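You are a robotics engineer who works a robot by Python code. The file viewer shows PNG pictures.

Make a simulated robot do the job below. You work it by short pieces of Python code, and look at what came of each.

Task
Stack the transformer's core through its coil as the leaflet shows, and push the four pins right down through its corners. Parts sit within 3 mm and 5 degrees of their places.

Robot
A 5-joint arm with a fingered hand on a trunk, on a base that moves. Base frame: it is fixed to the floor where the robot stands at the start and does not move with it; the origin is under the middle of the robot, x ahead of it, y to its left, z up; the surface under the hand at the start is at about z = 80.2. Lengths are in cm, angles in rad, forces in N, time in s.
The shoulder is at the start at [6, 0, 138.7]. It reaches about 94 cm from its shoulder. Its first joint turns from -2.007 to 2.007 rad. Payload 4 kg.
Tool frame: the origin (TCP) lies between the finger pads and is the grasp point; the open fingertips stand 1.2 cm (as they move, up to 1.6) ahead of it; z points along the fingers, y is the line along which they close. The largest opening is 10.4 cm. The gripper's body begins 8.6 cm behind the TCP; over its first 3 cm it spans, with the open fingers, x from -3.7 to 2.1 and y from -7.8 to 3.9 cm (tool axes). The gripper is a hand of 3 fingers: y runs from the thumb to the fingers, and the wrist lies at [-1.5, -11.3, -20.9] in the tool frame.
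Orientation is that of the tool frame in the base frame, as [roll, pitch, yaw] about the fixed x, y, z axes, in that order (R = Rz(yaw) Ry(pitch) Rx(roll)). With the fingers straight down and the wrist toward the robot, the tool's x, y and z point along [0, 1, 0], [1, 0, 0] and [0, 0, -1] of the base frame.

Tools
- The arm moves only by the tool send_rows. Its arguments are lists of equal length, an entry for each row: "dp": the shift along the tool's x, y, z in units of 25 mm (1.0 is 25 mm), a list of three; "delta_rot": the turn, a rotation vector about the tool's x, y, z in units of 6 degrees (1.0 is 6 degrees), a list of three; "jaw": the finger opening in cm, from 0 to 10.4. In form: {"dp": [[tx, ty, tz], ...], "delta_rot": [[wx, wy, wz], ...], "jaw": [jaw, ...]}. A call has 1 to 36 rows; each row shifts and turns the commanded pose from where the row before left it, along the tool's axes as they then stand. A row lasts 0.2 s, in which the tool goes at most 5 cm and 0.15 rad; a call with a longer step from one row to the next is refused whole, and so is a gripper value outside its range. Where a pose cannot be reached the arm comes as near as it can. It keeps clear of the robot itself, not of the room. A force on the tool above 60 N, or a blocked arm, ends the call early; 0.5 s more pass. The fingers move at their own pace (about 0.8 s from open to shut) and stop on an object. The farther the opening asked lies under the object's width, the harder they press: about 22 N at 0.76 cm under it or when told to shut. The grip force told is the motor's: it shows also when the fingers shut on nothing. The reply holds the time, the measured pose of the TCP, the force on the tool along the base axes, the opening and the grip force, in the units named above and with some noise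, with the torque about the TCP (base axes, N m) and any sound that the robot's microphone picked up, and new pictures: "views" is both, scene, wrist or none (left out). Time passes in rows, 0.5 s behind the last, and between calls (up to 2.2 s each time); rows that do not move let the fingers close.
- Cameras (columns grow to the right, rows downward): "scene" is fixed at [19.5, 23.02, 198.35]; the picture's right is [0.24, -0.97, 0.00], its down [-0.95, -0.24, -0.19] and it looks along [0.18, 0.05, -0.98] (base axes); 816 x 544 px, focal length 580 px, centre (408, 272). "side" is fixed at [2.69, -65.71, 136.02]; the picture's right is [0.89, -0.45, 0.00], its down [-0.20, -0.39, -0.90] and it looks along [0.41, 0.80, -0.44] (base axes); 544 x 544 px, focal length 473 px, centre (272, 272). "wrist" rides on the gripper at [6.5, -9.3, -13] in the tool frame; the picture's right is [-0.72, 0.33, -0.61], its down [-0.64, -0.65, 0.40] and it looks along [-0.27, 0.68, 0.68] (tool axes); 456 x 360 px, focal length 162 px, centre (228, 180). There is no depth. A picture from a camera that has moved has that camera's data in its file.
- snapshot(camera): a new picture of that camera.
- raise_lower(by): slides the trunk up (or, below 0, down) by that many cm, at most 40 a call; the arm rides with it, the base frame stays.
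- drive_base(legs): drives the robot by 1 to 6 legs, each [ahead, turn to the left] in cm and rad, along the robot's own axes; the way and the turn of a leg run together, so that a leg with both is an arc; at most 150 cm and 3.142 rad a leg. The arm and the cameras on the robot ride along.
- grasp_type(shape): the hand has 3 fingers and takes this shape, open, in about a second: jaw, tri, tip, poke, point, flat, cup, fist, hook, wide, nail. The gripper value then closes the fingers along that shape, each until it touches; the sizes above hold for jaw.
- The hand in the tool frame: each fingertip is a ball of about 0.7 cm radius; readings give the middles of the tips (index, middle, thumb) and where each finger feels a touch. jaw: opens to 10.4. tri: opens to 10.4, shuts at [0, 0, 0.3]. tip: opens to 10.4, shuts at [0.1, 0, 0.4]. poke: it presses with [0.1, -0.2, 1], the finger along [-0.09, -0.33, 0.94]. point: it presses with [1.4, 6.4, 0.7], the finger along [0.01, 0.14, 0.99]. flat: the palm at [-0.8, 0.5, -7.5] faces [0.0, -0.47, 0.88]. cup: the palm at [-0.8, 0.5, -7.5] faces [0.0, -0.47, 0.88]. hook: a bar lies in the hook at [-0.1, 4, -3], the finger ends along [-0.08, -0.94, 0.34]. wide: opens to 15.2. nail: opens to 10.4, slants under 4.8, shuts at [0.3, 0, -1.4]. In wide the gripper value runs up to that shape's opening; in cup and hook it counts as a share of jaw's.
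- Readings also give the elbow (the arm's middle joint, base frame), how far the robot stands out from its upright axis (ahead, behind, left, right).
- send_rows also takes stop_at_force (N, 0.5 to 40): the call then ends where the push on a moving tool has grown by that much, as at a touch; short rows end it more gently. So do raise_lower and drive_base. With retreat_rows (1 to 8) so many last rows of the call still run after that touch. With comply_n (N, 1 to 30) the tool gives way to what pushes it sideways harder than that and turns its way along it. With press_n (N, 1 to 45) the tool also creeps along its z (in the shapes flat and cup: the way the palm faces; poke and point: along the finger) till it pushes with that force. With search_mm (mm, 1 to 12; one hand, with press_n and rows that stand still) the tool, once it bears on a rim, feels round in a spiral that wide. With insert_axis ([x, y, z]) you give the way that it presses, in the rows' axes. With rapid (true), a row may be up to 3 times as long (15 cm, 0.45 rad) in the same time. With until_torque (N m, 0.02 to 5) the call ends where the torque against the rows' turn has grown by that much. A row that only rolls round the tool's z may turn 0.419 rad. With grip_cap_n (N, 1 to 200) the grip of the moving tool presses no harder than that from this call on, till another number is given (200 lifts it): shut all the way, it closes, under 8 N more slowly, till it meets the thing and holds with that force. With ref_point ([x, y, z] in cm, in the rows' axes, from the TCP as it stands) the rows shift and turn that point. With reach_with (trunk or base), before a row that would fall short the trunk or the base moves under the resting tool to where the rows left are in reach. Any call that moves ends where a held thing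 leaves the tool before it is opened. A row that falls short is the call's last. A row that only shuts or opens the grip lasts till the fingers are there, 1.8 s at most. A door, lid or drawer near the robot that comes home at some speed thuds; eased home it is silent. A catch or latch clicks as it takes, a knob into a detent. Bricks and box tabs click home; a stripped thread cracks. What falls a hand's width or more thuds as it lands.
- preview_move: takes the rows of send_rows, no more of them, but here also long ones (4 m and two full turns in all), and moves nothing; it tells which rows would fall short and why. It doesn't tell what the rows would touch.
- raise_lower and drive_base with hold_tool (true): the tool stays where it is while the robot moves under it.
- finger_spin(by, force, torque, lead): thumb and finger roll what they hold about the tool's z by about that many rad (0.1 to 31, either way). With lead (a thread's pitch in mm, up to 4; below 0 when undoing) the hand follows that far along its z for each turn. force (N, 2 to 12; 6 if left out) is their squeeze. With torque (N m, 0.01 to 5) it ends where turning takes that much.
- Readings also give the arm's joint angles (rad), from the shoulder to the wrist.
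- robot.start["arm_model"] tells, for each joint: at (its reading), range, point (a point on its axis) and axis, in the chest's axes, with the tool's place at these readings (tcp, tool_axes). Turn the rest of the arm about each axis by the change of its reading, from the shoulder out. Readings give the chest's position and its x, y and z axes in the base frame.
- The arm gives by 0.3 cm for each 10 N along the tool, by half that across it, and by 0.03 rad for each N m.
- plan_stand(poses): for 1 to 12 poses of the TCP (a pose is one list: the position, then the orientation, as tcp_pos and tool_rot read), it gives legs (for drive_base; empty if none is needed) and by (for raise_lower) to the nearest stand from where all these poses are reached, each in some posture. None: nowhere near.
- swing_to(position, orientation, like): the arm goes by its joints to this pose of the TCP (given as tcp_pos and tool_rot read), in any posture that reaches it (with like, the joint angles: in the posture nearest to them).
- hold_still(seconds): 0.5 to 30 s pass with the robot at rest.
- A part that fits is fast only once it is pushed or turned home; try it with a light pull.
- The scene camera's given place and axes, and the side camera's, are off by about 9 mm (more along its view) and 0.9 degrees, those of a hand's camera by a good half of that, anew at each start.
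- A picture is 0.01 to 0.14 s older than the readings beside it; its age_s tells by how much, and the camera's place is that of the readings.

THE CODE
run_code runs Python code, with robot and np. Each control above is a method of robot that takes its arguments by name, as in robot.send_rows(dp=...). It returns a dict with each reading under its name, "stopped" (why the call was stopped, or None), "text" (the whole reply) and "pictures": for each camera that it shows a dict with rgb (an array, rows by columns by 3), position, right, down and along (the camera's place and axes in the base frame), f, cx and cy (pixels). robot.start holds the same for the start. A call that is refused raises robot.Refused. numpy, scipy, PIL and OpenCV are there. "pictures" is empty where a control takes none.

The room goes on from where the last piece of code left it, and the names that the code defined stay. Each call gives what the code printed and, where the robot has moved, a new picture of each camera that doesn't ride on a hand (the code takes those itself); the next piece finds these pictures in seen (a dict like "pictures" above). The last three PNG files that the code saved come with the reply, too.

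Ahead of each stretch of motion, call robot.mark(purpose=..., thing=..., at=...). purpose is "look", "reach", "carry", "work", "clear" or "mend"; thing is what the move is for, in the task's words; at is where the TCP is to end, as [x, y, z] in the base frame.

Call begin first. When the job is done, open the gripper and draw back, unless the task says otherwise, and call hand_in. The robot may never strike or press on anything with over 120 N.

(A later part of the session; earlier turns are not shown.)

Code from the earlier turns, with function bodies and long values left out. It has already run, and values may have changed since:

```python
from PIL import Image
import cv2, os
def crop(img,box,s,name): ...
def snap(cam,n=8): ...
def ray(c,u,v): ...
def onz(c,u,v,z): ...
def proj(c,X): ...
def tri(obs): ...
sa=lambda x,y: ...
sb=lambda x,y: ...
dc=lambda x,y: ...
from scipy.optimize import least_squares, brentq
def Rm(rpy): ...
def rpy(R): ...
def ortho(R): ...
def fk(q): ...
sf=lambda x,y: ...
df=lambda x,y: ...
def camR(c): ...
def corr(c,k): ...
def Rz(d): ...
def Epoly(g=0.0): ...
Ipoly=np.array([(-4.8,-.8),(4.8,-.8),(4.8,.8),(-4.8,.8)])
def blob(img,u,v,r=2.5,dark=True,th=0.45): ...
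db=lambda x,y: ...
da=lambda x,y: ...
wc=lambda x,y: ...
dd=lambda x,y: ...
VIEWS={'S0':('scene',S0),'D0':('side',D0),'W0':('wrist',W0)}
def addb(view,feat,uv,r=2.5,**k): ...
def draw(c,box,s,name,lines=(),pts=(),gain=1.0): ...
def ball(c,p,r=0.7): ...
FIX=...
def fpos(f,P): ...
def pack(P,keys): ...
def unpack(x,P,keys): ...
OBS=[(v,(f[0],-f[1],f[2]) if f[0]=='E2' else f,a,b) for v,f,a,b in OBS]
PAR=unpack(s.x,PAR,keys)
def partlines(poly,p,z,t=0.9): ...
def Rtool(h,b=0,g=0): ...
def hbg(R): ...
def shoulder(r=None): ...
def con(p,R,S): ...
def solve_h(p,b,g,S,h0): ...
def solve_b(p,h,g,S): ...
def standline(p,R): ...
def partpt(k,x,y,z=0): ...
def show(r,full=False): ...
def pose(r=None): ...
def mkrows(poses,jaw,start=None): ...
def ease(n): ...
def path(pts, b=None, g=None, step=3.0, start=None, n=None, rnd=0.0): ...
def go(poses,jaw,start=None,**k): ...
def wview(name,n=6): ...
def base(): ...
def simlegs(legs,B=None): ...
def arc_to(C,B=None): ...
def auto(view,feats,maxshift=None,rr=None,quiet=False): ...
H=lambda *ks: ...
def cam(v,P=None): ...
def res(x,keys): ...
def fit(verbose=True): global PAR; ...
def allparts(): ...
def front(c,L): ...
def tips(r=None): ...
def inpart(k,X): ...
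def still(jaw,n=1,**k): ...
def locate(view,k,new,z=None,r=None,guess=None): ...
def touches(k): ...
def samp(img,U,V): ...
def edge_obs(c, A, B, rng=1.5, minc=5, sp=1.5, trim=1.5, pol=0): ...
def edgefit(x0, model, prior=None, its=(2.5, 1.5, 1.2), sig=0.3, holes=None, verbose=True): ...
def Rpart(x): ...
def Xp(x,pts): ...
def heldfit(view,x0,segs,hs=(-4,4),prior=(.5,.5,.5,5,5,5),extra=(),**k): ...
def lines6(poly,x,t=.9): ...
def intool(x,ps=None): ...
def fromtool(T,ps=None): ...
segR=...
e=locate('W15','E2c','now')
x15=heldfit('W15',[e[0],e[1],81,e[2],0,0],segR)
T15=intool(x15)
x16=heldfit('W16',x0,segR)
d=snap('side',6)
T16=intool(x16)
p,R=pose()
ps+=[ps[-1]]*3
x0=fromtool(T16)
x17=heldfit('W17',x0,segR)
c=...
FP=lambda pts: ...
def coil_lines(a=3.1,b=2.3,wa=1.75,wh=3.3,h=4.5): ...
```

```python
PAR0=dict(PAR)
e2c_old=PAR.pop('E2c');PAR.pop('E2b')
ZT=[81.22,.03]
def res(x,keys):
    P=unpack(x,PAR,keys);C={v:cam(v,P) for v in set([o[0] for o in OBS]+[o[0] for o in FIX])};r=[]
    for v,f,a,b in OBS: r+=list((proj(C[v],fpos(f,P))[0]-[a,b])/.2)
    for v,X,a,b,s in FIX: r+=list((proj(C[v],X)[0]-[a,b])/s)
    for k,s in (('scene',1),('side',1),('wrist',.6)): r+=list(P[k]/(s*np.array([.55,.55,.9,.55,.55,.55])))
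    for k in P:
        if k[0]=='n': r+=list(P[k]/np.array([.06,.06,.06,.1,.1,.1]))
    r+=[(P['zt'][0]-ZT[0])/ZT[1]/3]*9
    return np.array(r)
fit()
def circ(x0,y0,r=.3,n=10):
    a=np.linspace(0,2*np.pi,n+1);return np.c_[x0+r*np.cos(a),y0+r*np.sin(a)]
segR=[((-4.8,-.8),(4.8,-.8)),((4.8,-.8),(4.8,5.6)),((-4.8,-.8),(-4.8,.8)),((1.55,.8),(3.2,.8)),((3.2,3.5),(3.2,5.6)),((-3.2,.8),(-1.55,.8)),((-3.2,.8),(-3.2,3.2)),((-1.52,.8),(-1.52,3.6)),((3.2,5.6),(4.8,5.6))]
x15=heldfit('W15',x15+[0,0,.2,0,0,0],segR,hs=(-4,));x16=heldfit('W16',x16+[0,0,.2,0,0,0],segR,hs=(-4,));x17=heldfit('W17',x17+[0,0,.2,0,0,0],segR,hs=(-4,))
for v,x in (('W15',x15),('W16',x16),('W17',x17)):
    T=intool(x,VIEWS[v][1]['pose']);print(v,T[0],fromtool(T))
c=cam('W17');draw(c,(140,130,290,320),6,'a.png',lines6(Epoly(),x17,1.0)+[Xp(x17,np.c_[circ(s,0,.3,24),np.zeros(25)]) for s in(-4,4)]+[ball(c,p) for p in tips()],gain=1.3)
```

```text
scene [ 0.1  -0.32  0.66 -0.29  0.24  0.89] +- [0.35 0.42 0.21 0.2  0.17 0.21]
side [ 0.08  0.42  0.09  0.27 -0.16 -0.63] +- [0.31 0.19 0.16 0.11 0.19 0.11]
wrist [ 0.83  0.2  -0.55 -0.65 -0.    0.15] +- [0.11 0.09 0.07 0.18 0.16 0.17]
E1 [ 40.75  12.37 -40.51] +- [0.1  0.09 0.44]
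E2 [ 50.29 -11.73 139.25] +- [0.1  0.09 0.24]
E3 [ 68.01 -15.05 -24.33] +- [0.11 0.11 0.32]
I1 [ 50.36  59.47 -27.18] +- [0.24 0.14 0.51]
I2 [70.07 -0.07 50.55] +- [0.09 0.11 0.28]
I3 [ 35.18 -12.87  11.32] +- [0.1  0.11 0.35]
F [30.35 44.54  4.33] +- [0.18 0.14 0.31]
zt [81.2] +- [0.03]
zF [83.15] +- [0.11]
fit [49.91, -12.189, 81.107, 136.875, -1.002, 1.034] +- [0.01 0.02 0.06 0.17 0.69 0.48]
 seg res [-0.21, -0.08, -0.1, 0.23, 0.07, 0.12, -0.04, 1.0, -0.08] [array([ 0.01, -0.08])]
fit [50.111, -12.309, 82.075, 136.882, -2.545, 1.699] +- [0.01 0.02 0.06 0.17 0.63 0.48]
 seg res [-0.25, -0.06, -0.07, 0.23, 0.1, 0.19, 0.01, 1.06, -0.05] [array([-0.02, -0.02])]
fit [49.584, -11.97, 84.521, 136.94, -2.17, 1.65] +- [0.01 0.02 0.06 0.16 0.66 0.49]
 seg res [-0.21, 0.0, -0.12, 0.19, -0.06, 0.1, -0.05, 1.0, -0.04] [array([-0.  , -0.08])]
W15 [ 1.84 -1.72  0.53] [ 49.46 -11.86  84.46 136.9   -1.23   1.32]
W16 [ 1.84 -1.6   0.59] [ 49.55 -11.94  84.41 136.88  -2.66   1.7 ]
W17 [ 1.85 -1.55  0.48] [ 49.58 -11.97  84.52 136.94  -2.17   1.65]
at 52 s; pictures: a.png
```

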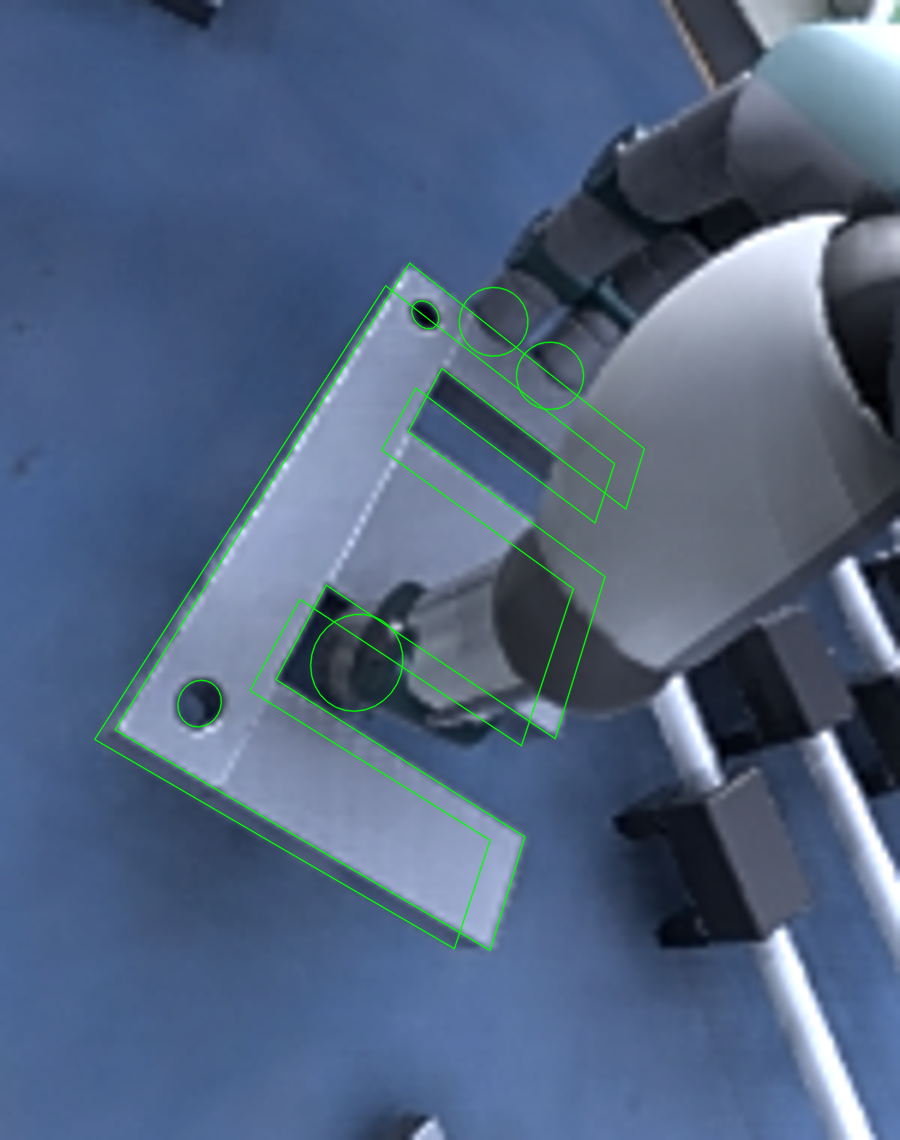

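```python
segR=[((-4.8,-.8),(4.8,-.8)),((4.8,-.8),(4.8,5.6)),((-4.8,-.8),(-4.8,.8)),((1.6,.8),(3.2,.8)),((3.2,3.5),(3.2,5.6)),((-3.2,.8),(-1.6,.8)),((-3.2,.8),(-3.2,3.2)),((-1.64,.8),(-1.64,3.6)),((3.2,5.6),(4.8,5.6))]
def rimfit(c,X,Rp,r=.32,rng=1.6):
    # centre of a hole's rim in the picture, from radial edges
    a=np.linspace(0,2*np.pi,24,endpoint=False);ctr=proj(c,X)[0];E=proj(c,X+r*np.c_[np.cos(a),np.sin(a),0*a]@Rp.T)-ctr
    g=c['rgb'].astype(np.float32).mean(2);off=np.zeros(2);sc=0
    for it in range(3):
        n=E/np.linalg.norm(E,axis=1,keepdims=True);s=np.arange(-rng-.5,rng+.51,.125);P=ctr+off+E
        pr=samp(g,P[:,:1]+s*n[:,:1],P[:,1:]+s*n[:,1:]);D=pr[:,8:]-pr[:,:-8];w=np.clip(D-.75*D.max(1,keepdims=True),0,None);o=(w*s[4:-4]).sum(1)/(w.sum(1)+1e-9)
        sol=least_squares(lambda q:(n@q[:2]+q[2]-o)/.2,[0,0,0],loss='cauchy').x;off+=sol[:2]
    return ctr+off,r*(1+sol[2]/np.linalg.norm(E,axis=1).mean())
def holeobs(c,X,Rp=np.eye(3),r=.32):
    d=(X-c['position'])@c['along']
    if r*c['f']/d>2.6: return rimfit(c,X,Rp,r)[0]
    return np.array(blob(c['rgb'],*proj(c,X)[0],r=max(2,.55*c['f']/d)))
def edgefit(x0,model,prior=None,its=(2.5,1.5,1.2),sig=.3,holes=None,verbose=True):
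    x=np.array(x0,float)
    for rng in its:
        ob=[edge_obs(c,A,B,rng) for c,A,B in model(x)]
        hb=[holeobs(c,X) for c,X in holes(x)] if holes else []
        def f(x):
            r=[]
            for (c,A,B),o in zip(model(x),ob):
                if o is not None and len(o[0]): r.append(((proj(c,A+o[0][:,None]*(B-A))-o[1])@o[2])/sig/np.sqrt(max(1,len(o[0])/5)))
            if holes: r+=[(proj(c,X)[0]-h)/.15 for (c,X),h in zip(holes(x),hb)]
            if prior is not None: r.append((x-x0)/prior)
            return np.concatenate(r)
        s=least_squares(f,x,loss='cauchy');x=s.x
    if verbose:
        print('fit',x.round(3).tolist(),'+-',np.sqrt(np.diag(np.linalg.pinv(s.jac.T@s.jac))))
        print(' seg res',[None if o is None or not len(o[0]) else round(float(np.median((proj(c,A+o[0][:,None]*(B-A))-o[1])@o[2])),2) for (c,A,B),o in zip(model(x),ob)], [(proj(c,X)[0]-h).round(2) for (c,X),h in zip(holes(x),hb)] if holes else '')
    return x
x15=heldfit('W15',x15,segR);x16=heldfit('W16',x16,segR);x17=heldfit('W17',x17,segR)
print(rimfit(cam('W17'),Xp(x17,(4,0,0))[0],Rpart(x17)))
x15f=heldfit('W15',np.r_[x15[:2],81.2,x15[3],0,0],segR,prior=(.5,.5,.03,3,.02,.02))
BIAS=(Rpart(x15).T@(x15f[:3]-x15[:3]),Rpart(x15).T@Rpart(x15f))
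def unbias(T): return T[0]+T[1]@BIAS[0],T[1]@BIAS[1]
TE=unbias(intool(x17));print(fromtool(TE),fromtool(unbias(intool(x16,VIEWS['W16'][1]['pose']))))
def toolfor(x,T):
    R=Rpart(x)@T[1].T;return x[:3]-R@T[0],R
def atF(x,y,z,dh,rx=0,ry=0): return np.r_[fpos(('F',x,y,z),PAR),PAR['F'][2]+dh,rx,ry]
pt,Rt_=toolfor(atF(0,6.0,1.1,180),TE);print(pt,hbg(Rt_))
w,a=standline(pt,Rt_);B=base();d=np.array([np.cos(np.radians(B[2])),np.sin(np.radians(B[2]))]);s=np.linalg.solve(np.c_[d,a],w[:2]-shoulder()[:2]);print('drive',s,shoulder()[:2]+s[0]*d)
drv=s[0]
hov=toolfor(atF(0,8.6,7.5,180),TE)[0];pre=hov-np.r_[drv*d,0];print(hov,pre)
p,R=pose();bb,gg=hbg(Rt_)[1:]
ps=path([[48.3,-10,91.3],[44,3,91.3],pre],b=bb,g=gg,step=2.2,rnd=6);print(len(ps),np.array([q for q,_ in ps])[:12])
print(robot.preview_move(**mkrows(ps,0))['text'])
```

```text
fit [49.913, -12.183, 81.119, 136.859, -1.132, 0.87] +- [0.01 0.02 0.05 0.13 0.49 0.36]
 seg res [-0.15, -0.1, -0.08, 0.26, 0.08, 0.16, -0.02, 0.14, -0.06] [array([ 0.08, -0.03]), array([0.01, 0.07])]
fit [50.115, -12.305, 82.087, 136.846, -2.515, 1.648] +- [0.01 0.02 0.05 0.12 0.47 0.36]
 seg res [-0.22, -0.1, -0.13, 0.26, 0.05, 0.19, -0.04, 0.24, -0.08] [array([ 0.01, -0.02]), array([-0.  ,  0.04])]
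fit [49.585, -11.969, 84.513, 136.96, -2.085, 1.702] +- [0.01 0.02 0.05 0.12 0.47 0.35]
 seg res [-0.18, 0.02, -0.09, 0.23, -0.06, 0.13, -0.04, 0.14, -0.03] [array([ 0.02, -0.  ]), array([0.03, 0.02])]
(array([173.25, 247.24]), np.float64(0.33702170669873743))
fit [49.889, -12.141, 81.208, 136.61, -0.001, 0.001] +- [0.01 0.01 0.02 0.11 0.02 0.02]
 seg res [-0.11, -0.01, 0.11, 0.16, -0.09, 0.06, -0.08, -0.01, -1.07] [array([0.06, 0.13]), array([-0.04,  0.05])]
[ 49.56 -11.93  84.6  136.73  -0.96   0.83] [ 49.53 -11.89  84.51 136.62  -1.5    0.77]
[31.63 48.75 84.52] [ 4.23  4.6  -1.2 ]
drive [11.48 29.14] [-8.56 39.57]
[31.43 51.34 90.92] [27.69 40.49 90.92]
29 [[ 49.28 -13.9   85.6 ]
 [ 49.12 -13.25  86.55]
 [ 48.92 -12.45  87.7 ]
 [ 48.67 -11.5   88.97]
 [ 48.34 -10.3   90.14]
 [ 47.86  -8.74  90.94]
 [ 47.24  -6.79  91.26]
 [ 46.5   -4.57  91.3 ]
 [ 45.72  -2.2   91.3 ]
 [ 44.9    0.27  91.3 ]
 [ 43.99   2.8   91.29]
 [ 42.96   5.36  91.28]]
every row is in reach
fingertips at the last pose, as now bent (base frame): [[30.7, 41.4, 90.7], [30.9, 39.7, 90.6], [23.5, 39.8, 90.6]]
at 52 s; pictures: scene, side
```

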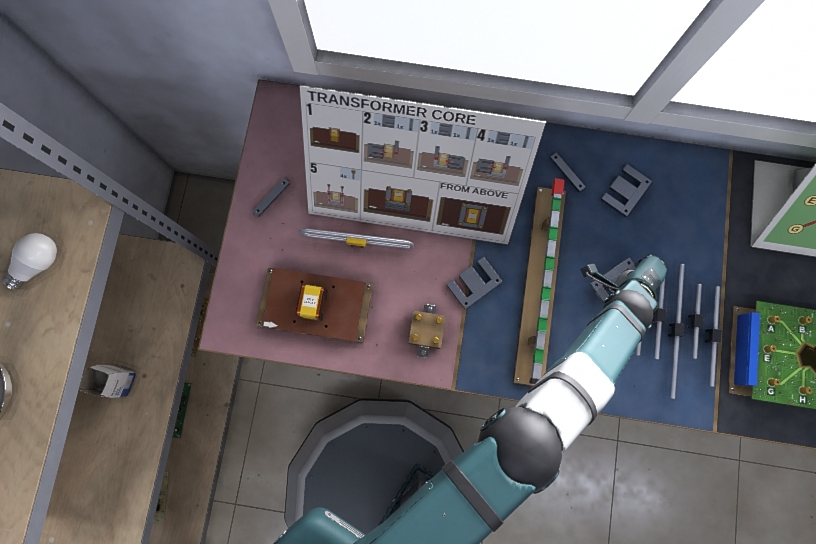

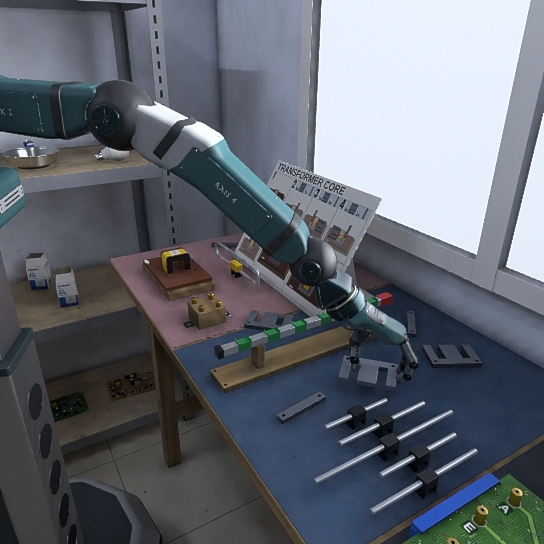

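```python
r=go(ps,0)
wview('W18');x0=fromtool(intool(x17,VIEWS['W17'][1]['pose']));x18=heldfit('W18',x0,segR);print(x18-x0)
c=cam('W18');draw(c,(0,0,456,360),3,'a.png',lines6(Epoly(),x18,1.0)+coil_lines(3.0,2.2),[fpos(('F',a,b),PAR) for a in(-4,4) for b in(-3.2,3.2)],gain=1.2)
```

```text
stop: stopped in row 19: the held thing left the tool; the commanded pose is now the measured one | t 56.1 tcp [37.11, 17.92, 91.24] hbg [-20.52   4.7   -1.58] F [-0.1, 0.0, 0.1] T [0.0, -0.03, 0.02] open 2.01 grip 0.0
   q [1.491, 0.84, 0.0, 2.103, 0.0, -0.48, 0.129] base [-14.12, 23.23, 1.242] S [-12.35  28.68 125.82] tips [[0.64, 1.6, 0.33], [-1.11, 1.85, 0.39], [-0.03, -1.71, 0.29]] {"joints allow a turn about the tool's z of": [0.0, 0.0], 'stopped in row 19': 'the held thing left the tool; the commanded pose is now the measured one'}
   err pos [  9.42 -22.57   0.32] rot(deg) [  0.06  -0.39 -28.31] con -0.0005
fit [36.222, 20.337, 91.329, 161.519, -3.696, 0.846] +- [0.04 0.05 0.13 0.33 1.19 1.02]
 seg res [0.09, -0.12, -0.01, 0.12, -0.05, 0.03, 0.79, -0.27, None] [array([-0.96,  0.01]), array([0.75, 0.08])]
[-0.1   0.11  0.46  1.69 -2.47 -0.4 ]
at 56 s; pictures: scene, side, a.png
```

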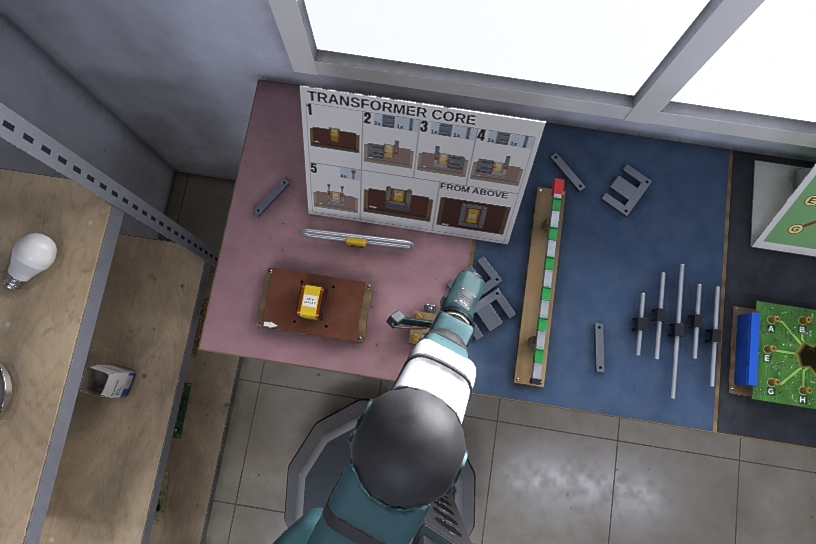

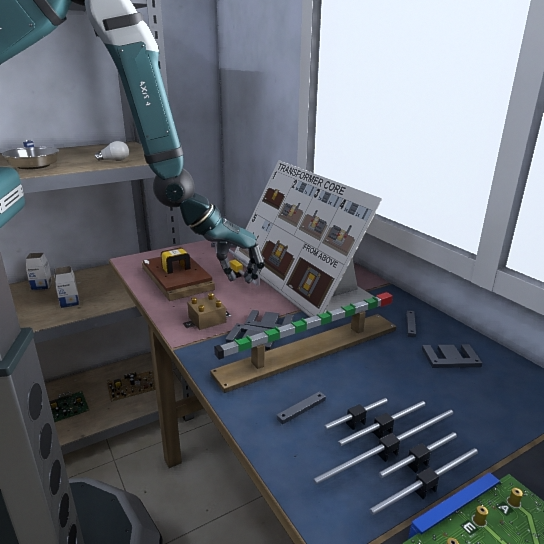

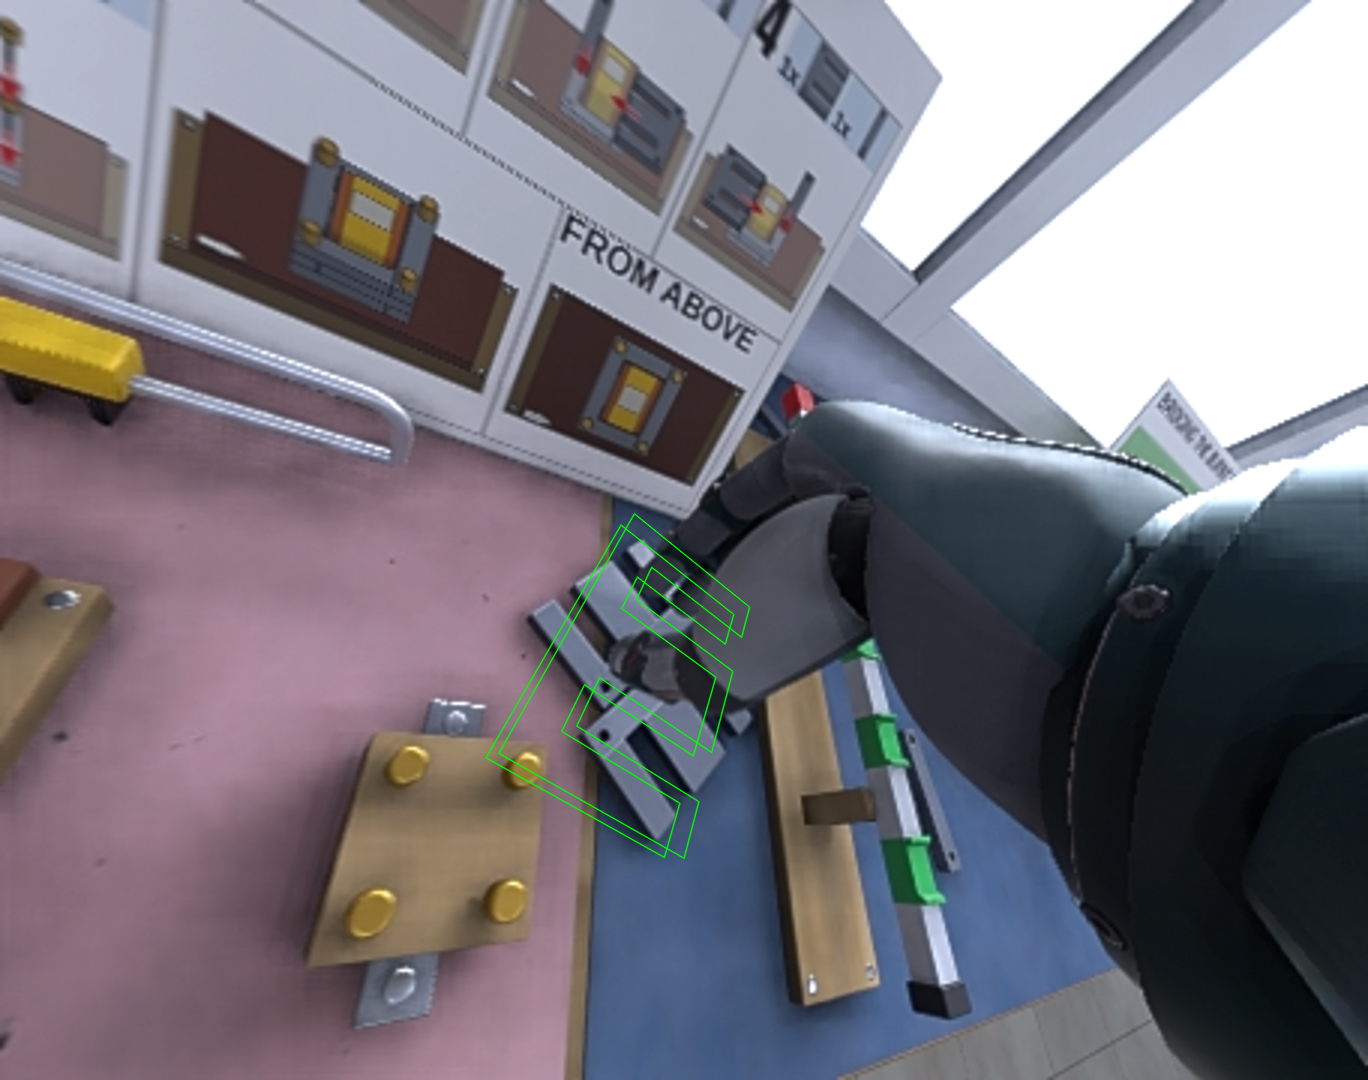

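```python
for v,x in (('W15',x15),('W16',x16),('W17',x17)):
    c=cam(v);print(v,[holeobs(c,Xp(x,(s,0,0))[0]).round(2) for s in(-4,4)],[proj(c,Xp(x,q))[0].round(2) for q in((4.8,5.6,0),(3.2,5.6,0),(1.6,1.9,0),(-4.8,2,0))])
box=(140,130,290,320)
a=VIEWS['W16'][1]['rgb'].astype(float);b=VIEWS['W17'][1]['rgb'].astype(float)
def ecc(a,b,bx):
    A=a[bx[1]:bx[3],bx[0]:bx[2]].mean(2).astype(np.float32);B_=b[bx[1]:bx[3],bx[0]:bx[2]].mean(2).astype(np.float32)
    M=np.eye(2,3,dtype=np.float32);_,M=cv2.findTransformECC(A,B_,M,cv2.MOTION_TRANSLATION,(3,100,1e-6),None,1);return M[:,2]
for n,bx in (('near hole',(167,241,180,254)),('far hole',(207,178,215,187)),('window corner',(182,222,200,246)),('thumb',(205,222,235,250)),('palm',(300,150,380,230))): print(n,ecc(a,b,bx))
print(r['text'])
VIEWS['S2']=('scene',snap('scene'));VIEWS['D2']=('side',snap('side'))
draw(cam('W18'),(165,170,265,290),9,'a.png',gain=1.2)
draw(cam('S2'),(440,245,530,350),9,'b.png',partlines(Epoly(),PAR['E1'],81.2,1),gain=1.3)
draw(cam('D2'),(215,295,305,355),13,'c.png',partlines(Epoly(),PAR['E1'],81.2,1),gain=1.5)
```

```text
W15 [array([210.64, 182.77]), array([173.18, 247.47])] [array([222.38, 288.86]), array([228.14, 269.78]), array([203.71, 233.91]), array([226.13, 188.13])]
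W16 [array([210.92, 182.49]), array([173.42, 247.22])] [array([221.62, 288.31]), array([227.43, 269.45]), array([203.66, 233.73]), array([226.14, 187.98])]
W17 [array([210.83, 182.47]), array([173.24, 247.23])] [array([221.66, 288.38]), array([227.48, 269.48]), array([203.59, 233.72]), array([226.11, 187.97])]
near hole [ 0.13 -0.15]
far hole [-0.07  0.02]
window corner [ 0.02 -0.12]
thumb [0.   0.02]
palm [-0.28  0.01]
time: 56.1
tcp_pos: [37.11, 17.92, 91.24]
tool_rot: [3.114, -0.082, 1.215]
wrist_force: [-0.1, 0.0, 0.1]
wrist_torque: [0.0, -0.03, 0.02]
opening: 2.01
grasp_force: 0.0
shape: wide
fingertips: [[0.64, 1.6, 0.33], [-1.11, 1.85, 0.39], [-0.03, -1.71, 0.29]]
joint angles: [1.491, 0.84, 0.0, 2.103, 0.0, -0.48, 0.129]
elbow: [14.49, 21.51, 145.51]
joints allow a turn about the tool's z of: [0.0, 0.0]
trunk travel left (down, up): [-77.2, 21.8]
robot x, y, heading: [-14.12, 23.23, 1.242]
stands out: [28.6, 28.6, 32.6, 56.0]
chest position: [-14.31, 23.02, 125.81]
chest axes: [[0.3261, 0.9453, 0.0011], [-0.9453, 0.3261, 0.001], [0.0006, -0.0013, 1.0]]
stopped in row 19: the held thing left the tool; the commanded pose is now the measured one
at 57 s; pictures: a.png, b.png, c.png
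```

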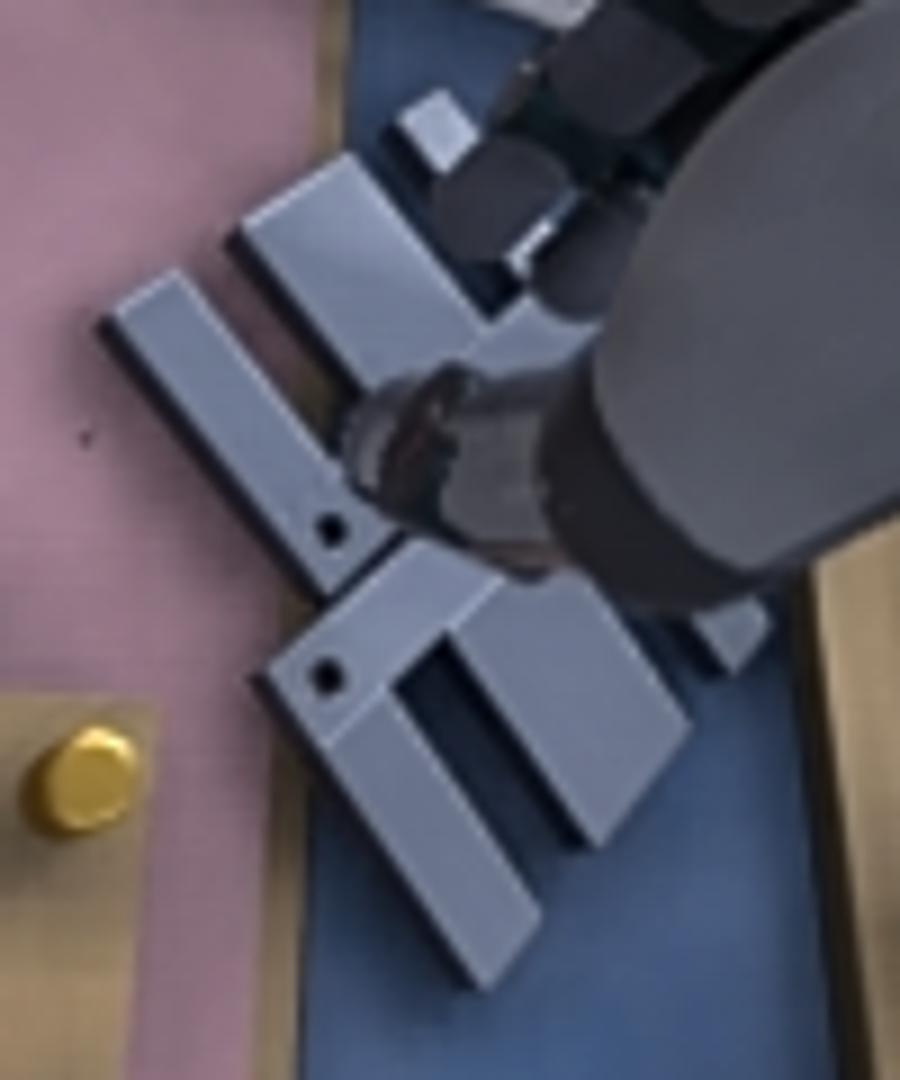

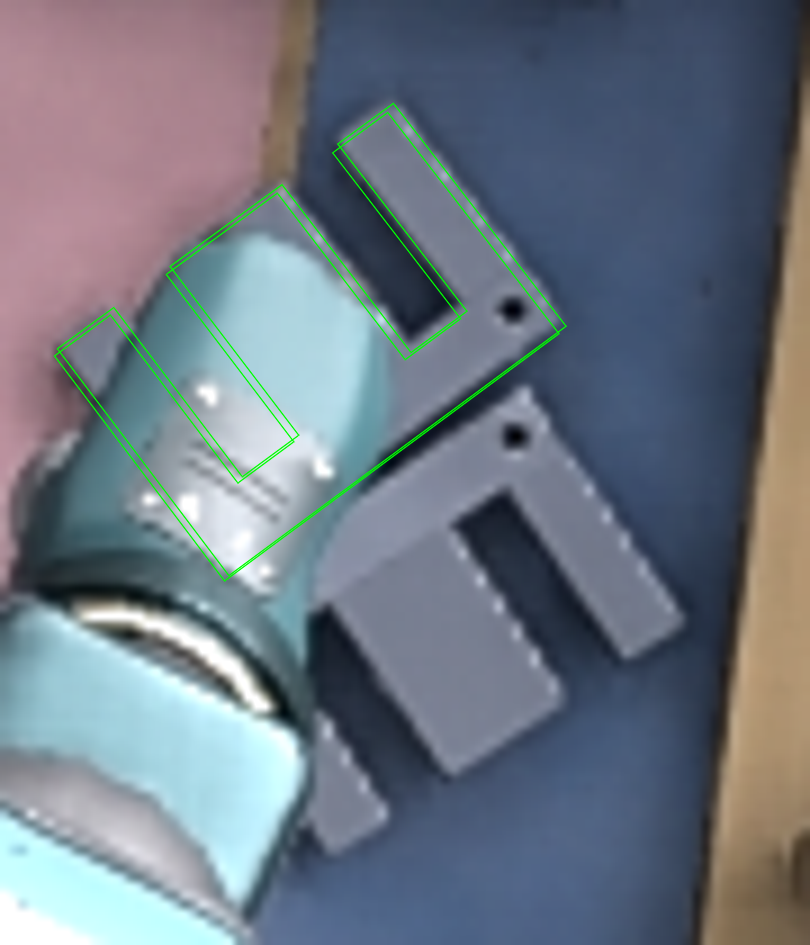

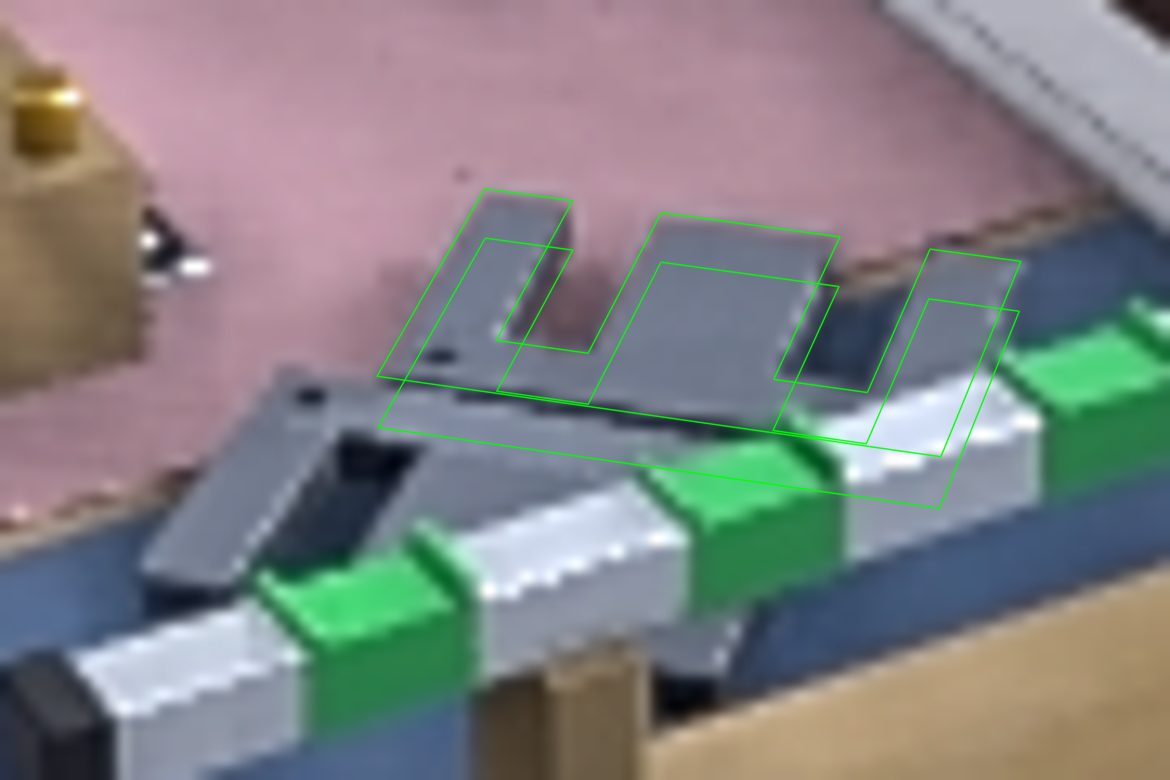

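```python
robot.mark(purpose='mend',thing='first E plate of the core',at=[37.1,17.9,91.2])
ims=[];ims2=[]
def prof():
    VIEWS['D1']=('side',snap('side',6));c=cam('D1');ims.append(draw(c,(208,235,272,292),9,None,[ball(c,p) for p in tips()],gain=1.4))
    wview('Wx',3);c=cam('Wx');ims2.append(draw(c,(175,150,275,270),5,None,gain=1.4))
prof()
r=show(robot.grasp_type(shape='nail'))
for j in (4.6,3.2,1.6):
    r=still(j,1);prof()
Image.fromarray(np.vstack([np.hstack(ims[:2]),np.hstack(ims[2:])])).save('a.png')
Image.fromarray(np.vstack([np.hstack(ims2[:2]),np.hstack(ims2[2:])])).save('b.png')
```

```text
stop: None | t 57.6 tcp [36.94, 18.0, 91.31] hbg [-20.4    4.59  -1.58] F [0.1, -0.4, -0.6] T [-0.02, 0.01, -0.02] open 9.44 grip 0.1
   q [1.492, 0.84, 0.0, 2.103, 0.0, -0.48, 0.129] base [-14.12, 23.24, 1.242] S [-12.44  28.81 125.87] tips [[0.12, 5.51, 0.38], [-0.95, -0.35, -4.65], [0.05, -5.73, 0.16]] {}
stop: None | t 58.9 tcp [36.94, 18.0, 91.31] hbg [-20.4    4.59  -1.58] F [-0.5, -0.3, 0.6] T [0.0, 0.04, -0.01] open 4.6 grip 0.0
   q [1.492, 0.84, 0.0, 2.103, 0.0, -0.48, 0.129] base [-14.12, 23.24, 1.242] S [-12.44  28.81 125.87] tips [[0.08, 2.93, -1.38], [-0.87, -0.43, -4.73], [0.09, -3.11, -1.4]] {'mean force': [0.17, 0.26, 0.13], "joints allow a turn about the tool's z of": [0.0, 0.0]}
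stop: None | t 60.2 tcp [36.94, 18.0, 91.31] hbg [-20.4    4.59  -1.58] F [0.1, -0.2, 0.1] T [0.0, 0.02, -0.01] open 3.2 grip 0.0
   q [1.492, 0.84, 0.0, 2.103, 0.0, -0.48, 0.129] base [-14.12, 23.24, 1.242] S [-12.44  28.81 125.87] tips [[0.19, 2.36, -1.38], [-0.87, -0.43, -4.73], [0.09, -2.44, -1.56]] {'mean force': [0.07, -0.12, -0.06], "joints allow a turn about the tool's z of": [0.0, 0.0]}
stop: None | t 61.6 tcp [36.94, 18.0, 91.31] hbg [-20.4    4.59  -1.58] F [0.2, -0.1, -0.1] T [-0.01, 0.02, 0.0] open 1.59 grip 0.0
   q [1.492, 0.84, 0.0, 2.103, 0.0, -0.48, 0.129] base [-14.12, 23.24, 1.242] S [-12.44  28.81 125.87] tips [[0.29, 1.55, -1.23], [-0.87, -0.43, -4.73], [0.23, -1.68, -1.46]] {'mean force': [0.06, -0.13, 0.12], "joints allow a turn about the tool's z of": [0.0, 0.0]}
at 62 s; pictures: scene, side, a.png, b.png
```

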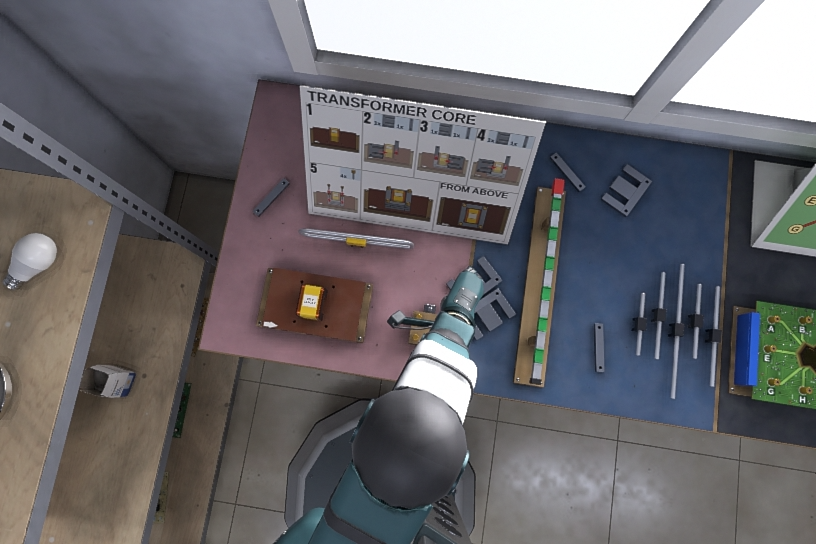

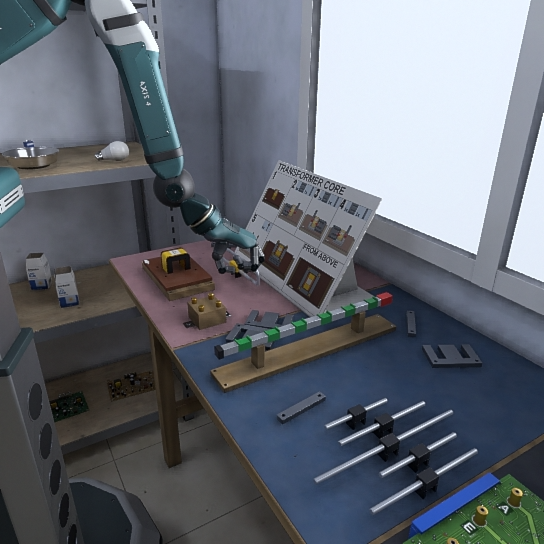

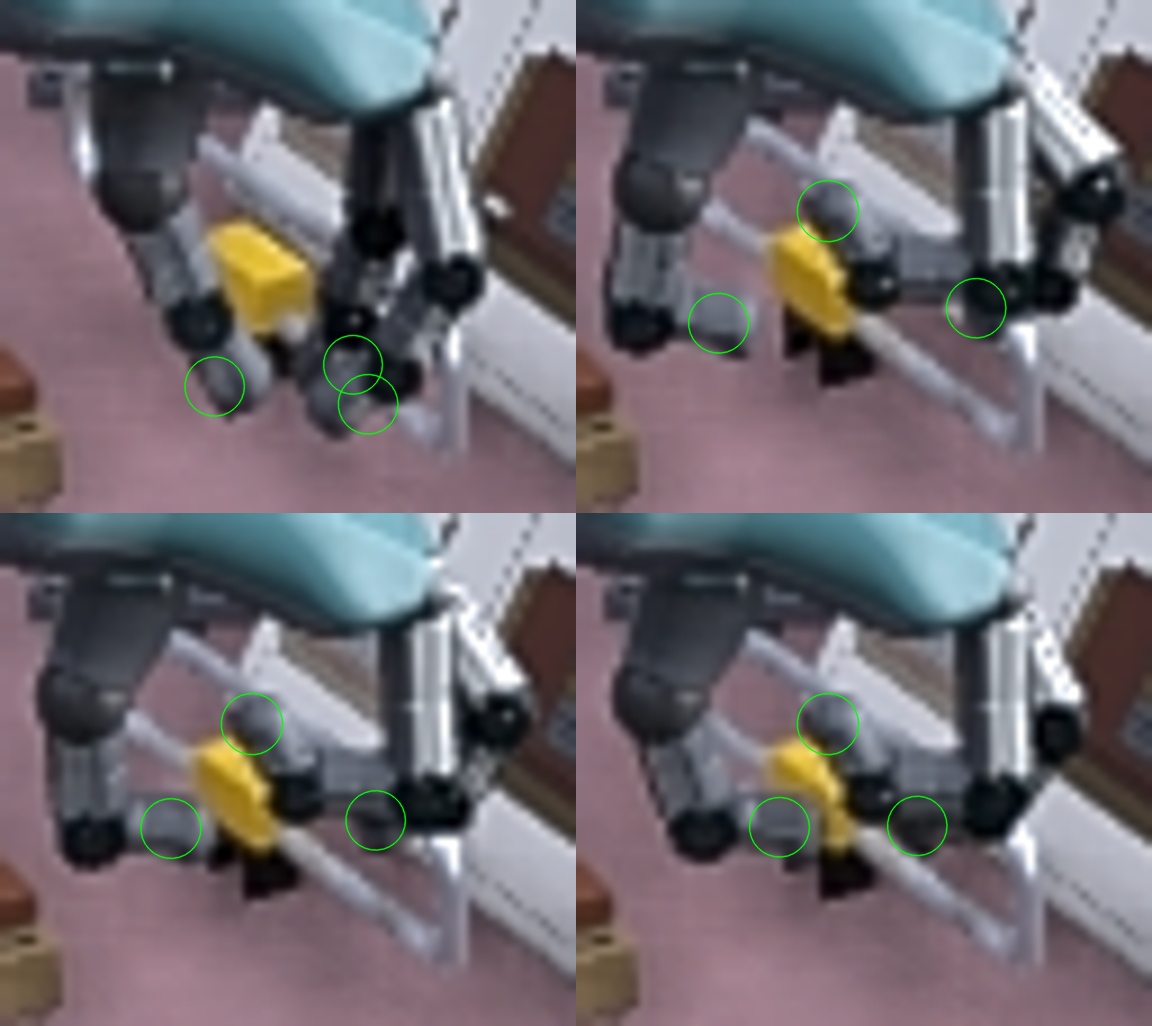

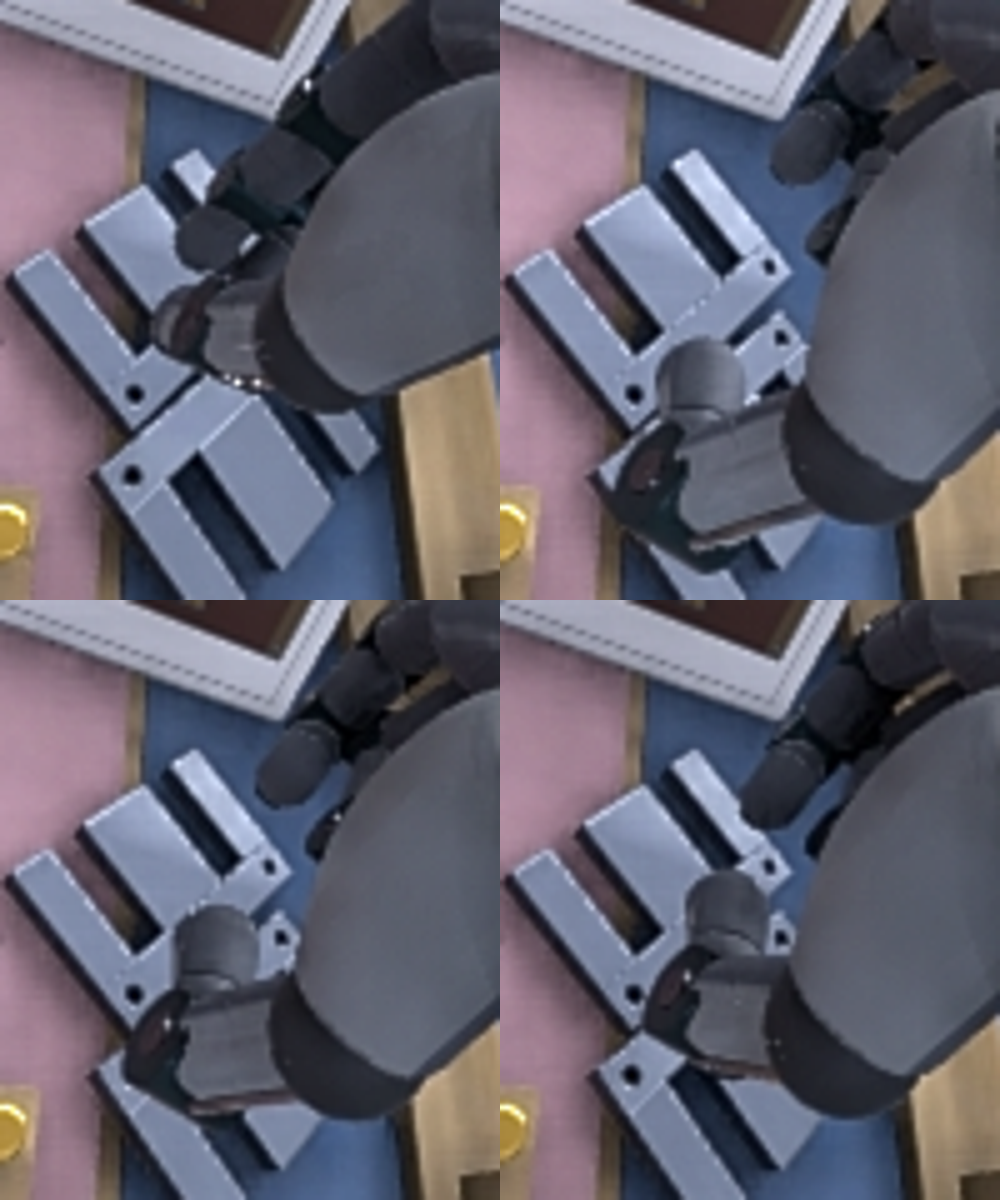

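```python
def newpart(k,x): PAR[k]=np.array(x,float)
VIEWS['W19']=VIEWS['Wx']
c=cam('W19');q=lambda x,y:(175+(x-500)/5,150+(y-600)/5);s2=lambda x,y:(440+x/9,245+y/9)
a1=onz(c,*q(632,994),81.2);b1=onz(cam('S2'),*s2(512,309),81.2);a2=onz(c,*q(632,1073),81.2);b2=onz(cam('S2'),*s2(515,436),81.2)
newpart('E1b',[*((a1+b1)/2)[:2],np.degrees(np.arctan2(*(b1-a1)[1::-1]))]);newpart('E2d',[*((a2+b2)/2)[:2],np.degrees(np.arctan2(*(a2-b2)[1::-1]))])
print(PAR['E1b'],PAR['E2d'])
auto('W19',H('E1b')+[('E2d',4,0)]);auto('S2',[('E1b',4,0),('E2d',-4,0)]);auto('D2',[('E1b',-4,0),('E2d',4,0)])
fit()
GONE={'E1','E2'}
def allparts(keys):
    return sum([partlines(Epoly() if k[0]=='E' else Ipoly,PAR[k],PAR['zt'][0],1.0) for k in keys],[])
draw(cam('W19'),(165,160,275,290),8,'a.png',allparts(['E1b','E2d']),gain=1.2)
for b in (3,4,5,6,7):
    w,a=standline(partpt('E2d',0,2.13),Rtool(PAR['E2d'][2]-180,b));w2,a2=standline(partpt('F',0,6.0-2.13),Rtool(PAR['F'][2],b))
    s=np.linalg.solve(np.c_[a,-a2],w[:2]-w2[:2]);S=w[:2]-s[0]*a;print(b,S,s,np.degrees(np.arctan2(a[1],a[0])))
```

```text
[ 40.89  12.53 -40.13] [ 38.29  12.04 135.9 ]
W19 ('E1b', -4, 0) [201.9 228.8] shift [0.27 0.22] True
W19 ('E1b', 4, 0) [228.9 203.4] shift [0.13 0.11] True
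W19 ('E2d', 4, 0) [201.4 245. ] shift [0.03 0.39] True
S2 ('E1b', 4, 0) [497.  279.4] shift [ 0.28 -0.03] True
S2 ('E2d', -4, 0) [497.2 293.5] shift [-0.02  0.1 ] True
D2 ('E1b', -4, 0) [248.9 322.4] shift [0.   0.31] True
D2 ('E2d', 4, 0) [238.9 325.5] shift [-0.21  0.23] True
scene [ 0.07 -0.34  0.66 -0.3   0.25  0.91] +- [0.34 0.41 0.21 0.2  0.17 0.14]
side [ 0.08  0.45  0.08  0.29 -0.16 -0.61] +- [0.23 0.19 0.15 0.1  0.14 0.08]
wrist [ 0.83  0.21 -0.56 -0.65 -0.    0.16] +- [0.1  0.09 0.07 0.15 0.14 0.13]
E1 [ 40.75  12.38 -40.57] +- [0.09 0.08 0.38]
E2 [ 50.28 -11.73 139.24] +- [0.09 0.09 0.19]
E3 [ 68.   -15.05 -24.35] +- [0.1  0.1  0.29]
I1 [ 50.37  59.48 -27.2 ] +- [0.17 0.14 0.48]
I2 [70.06 -0.07 50.54] +- [0.09 0.1  0.23]
I3 [ 35.17 -12.87  11.31] +- [0.09 0.09 0.31]
F [30.36 44.54  4.31] +- [0.13 0.12 0.27]
zt [81.2] +- [0.03]
zF [83.18] +- [0.09]
E1b [ 40.88  12.46 -39.88] +- [0.09 0.09 0.34]
E2d [ 38.24  12.03 136.25] +- [0.09 0.09 0.45]
3 [-3.52 41.68] [39.42 22.71] -39.77591899994257
4 [-4.27 40.66] [39.33 23.58] -38.46000638366014
5 [-4.97 39.61] [39.2  24.41] -37.15125374994102
6 [-5.61 38.54] [39.04 25.22] -35.851354331500204
7 [-6.21 37.45] [38.84 25.98] -34.561938574031224
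at 62 s; pictures: a.png
```

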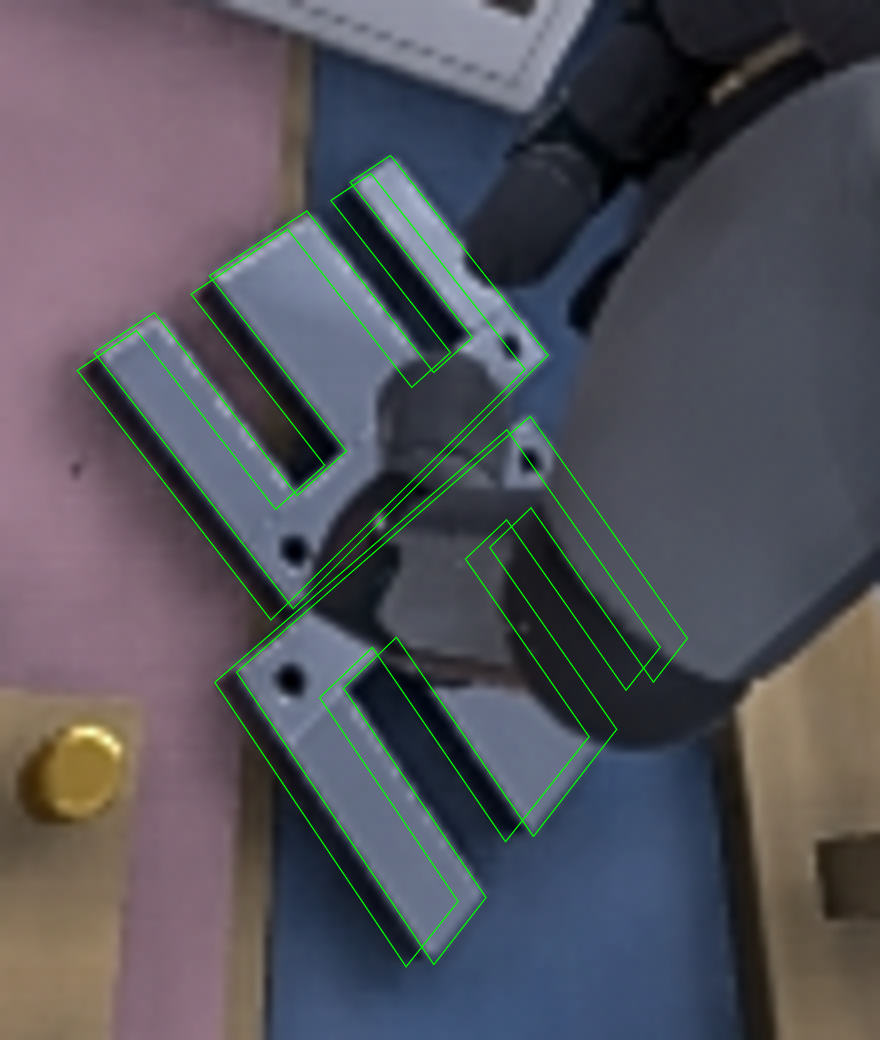

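```python
def arc_S(S,B=None):
    B=base() if B is None else B
    def f(l):
        e=simlegs([l],B);return e[:2]+5.99*np.array([np.cos(np.radians(e[2])),np.sin(np.radians(e[2]))])-S
    d=np.array(S)-B[:2];sg=np.sign(d@[np.cos(np.radians(B[2])),np.sin(np.radians(B[2]))]-6)
    return least_squares(f,[sg*np.linalg.norm(S-shoulder()[:2]),0]).x
l=arc_S(np.array([-5.6,38.55]));print(l,simlegs([l]))
tgt=partpt('E2d',0,2.13)
robot.mark(purpose='mend',thing='first E plate of the core',at=[float(tgt[0]),float(tgt[1]),81.4])
r=show(robot.grasp_type(shape='tip'))
r=show(robot.drive_base(legs=[[float(l[0]),float(l[1])]]))
wview('W20')
hE=PAR['E2d'][2]-180;b=solve_b(tgt,hE,0,shoulder());print(b)
ps=path([[tgt[0],tgt[1],83.0]],b=b,g=0,n=7);ps+=[ps[-1]]
r=go(ps,np.r_[np.linspace(8,3.5,4),[3.5]*4],grip_cap_n=200)
wview('W21');VIEWS['D1']=('side',snap('side',6))
print(inpart('E2d',tips()))
c=cam('W21');draw(c,(140,130,290,320),6,'a.png',allparts(['E1b','E2d'])+[ball(c,p) for p in tips()],gain=1.3)
c=cam('D1');draw(c,(220,285,300,355),13,'b.png',[ball(c,p) for p in tips()],gain=1.5)
```

```text
[11.82 -0.28] [-9.04 33.65 54.94]
stop: None | t 62.5 tcp [36.94, 18.0, 91.31] hbg [-20.4    4.59  -1.58] F [0.3, -0.1, 0.2] T [0.0, -0.02, -0.01] open 9.29 grip 0.1
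   q [1.492, 0.84, 0.0, 2.103, 0.0, -0.48, 0.129] base [-14.12, 23.24, 1.242] S [-12.44  28.81 125.87] tips [[0.02, 5.7, 0.1], [-0.87, -0.43, -4.73], [0.11, -5.84, 0.24]] {}
stop: None | t 64.2 tcp [39.06, 14.48, 91.33] hbg [-36.61   4.53  -1.58] F [-0.1, 0.8, -1.0] T [0.01, -0.01, 0.04] open 10.38 grip 0.1
   q [1.492, 0.841, 0.0, 2.101, 0.0, -0.478, 0.129] base [-9.06, 33.64, 0.962] S [ -5.53  38.55 125.85] tips [[-0.02, 5.83, 0.26], [-0.87, -0.43, -4.73], [-0.04, -6.03, 0.2]] {}
5.952282750710285
stop: None | t 66.0 tcp [36.87, 10.37, 82.89] hbg [-43.84   5.9   -0.2 ] F [0.7, -0.1, -0.1] T [0.02, -0.03, 0.03] open 3.37 grip 0.1
   q [1.585, 1.084, 0.0, 1.958, 0.0, -0.559, 0.169] base [-9.07, 33.63, 0.962] S [ -5.45  38.53 125.85] tips [[0.05, 2.34, 0.35], [-0.87, -0.43, -4.73], [-0.06, -2.46, 0.35]] {"joints allow a turn about the tool's z of": [0.0, 0.0]}
   err pos [ 0.1  -0.12 -0.11] rot(deg) [-0.18 -0.11 -0.1 ] con -0.0017
[[-2.5   2.07  1.35]
 [ 0.29  3.5   6.3 ]
 [ 2.3   2.17  1.32]]
at 66 s; pictures: scene, side, a.png, b.png
```

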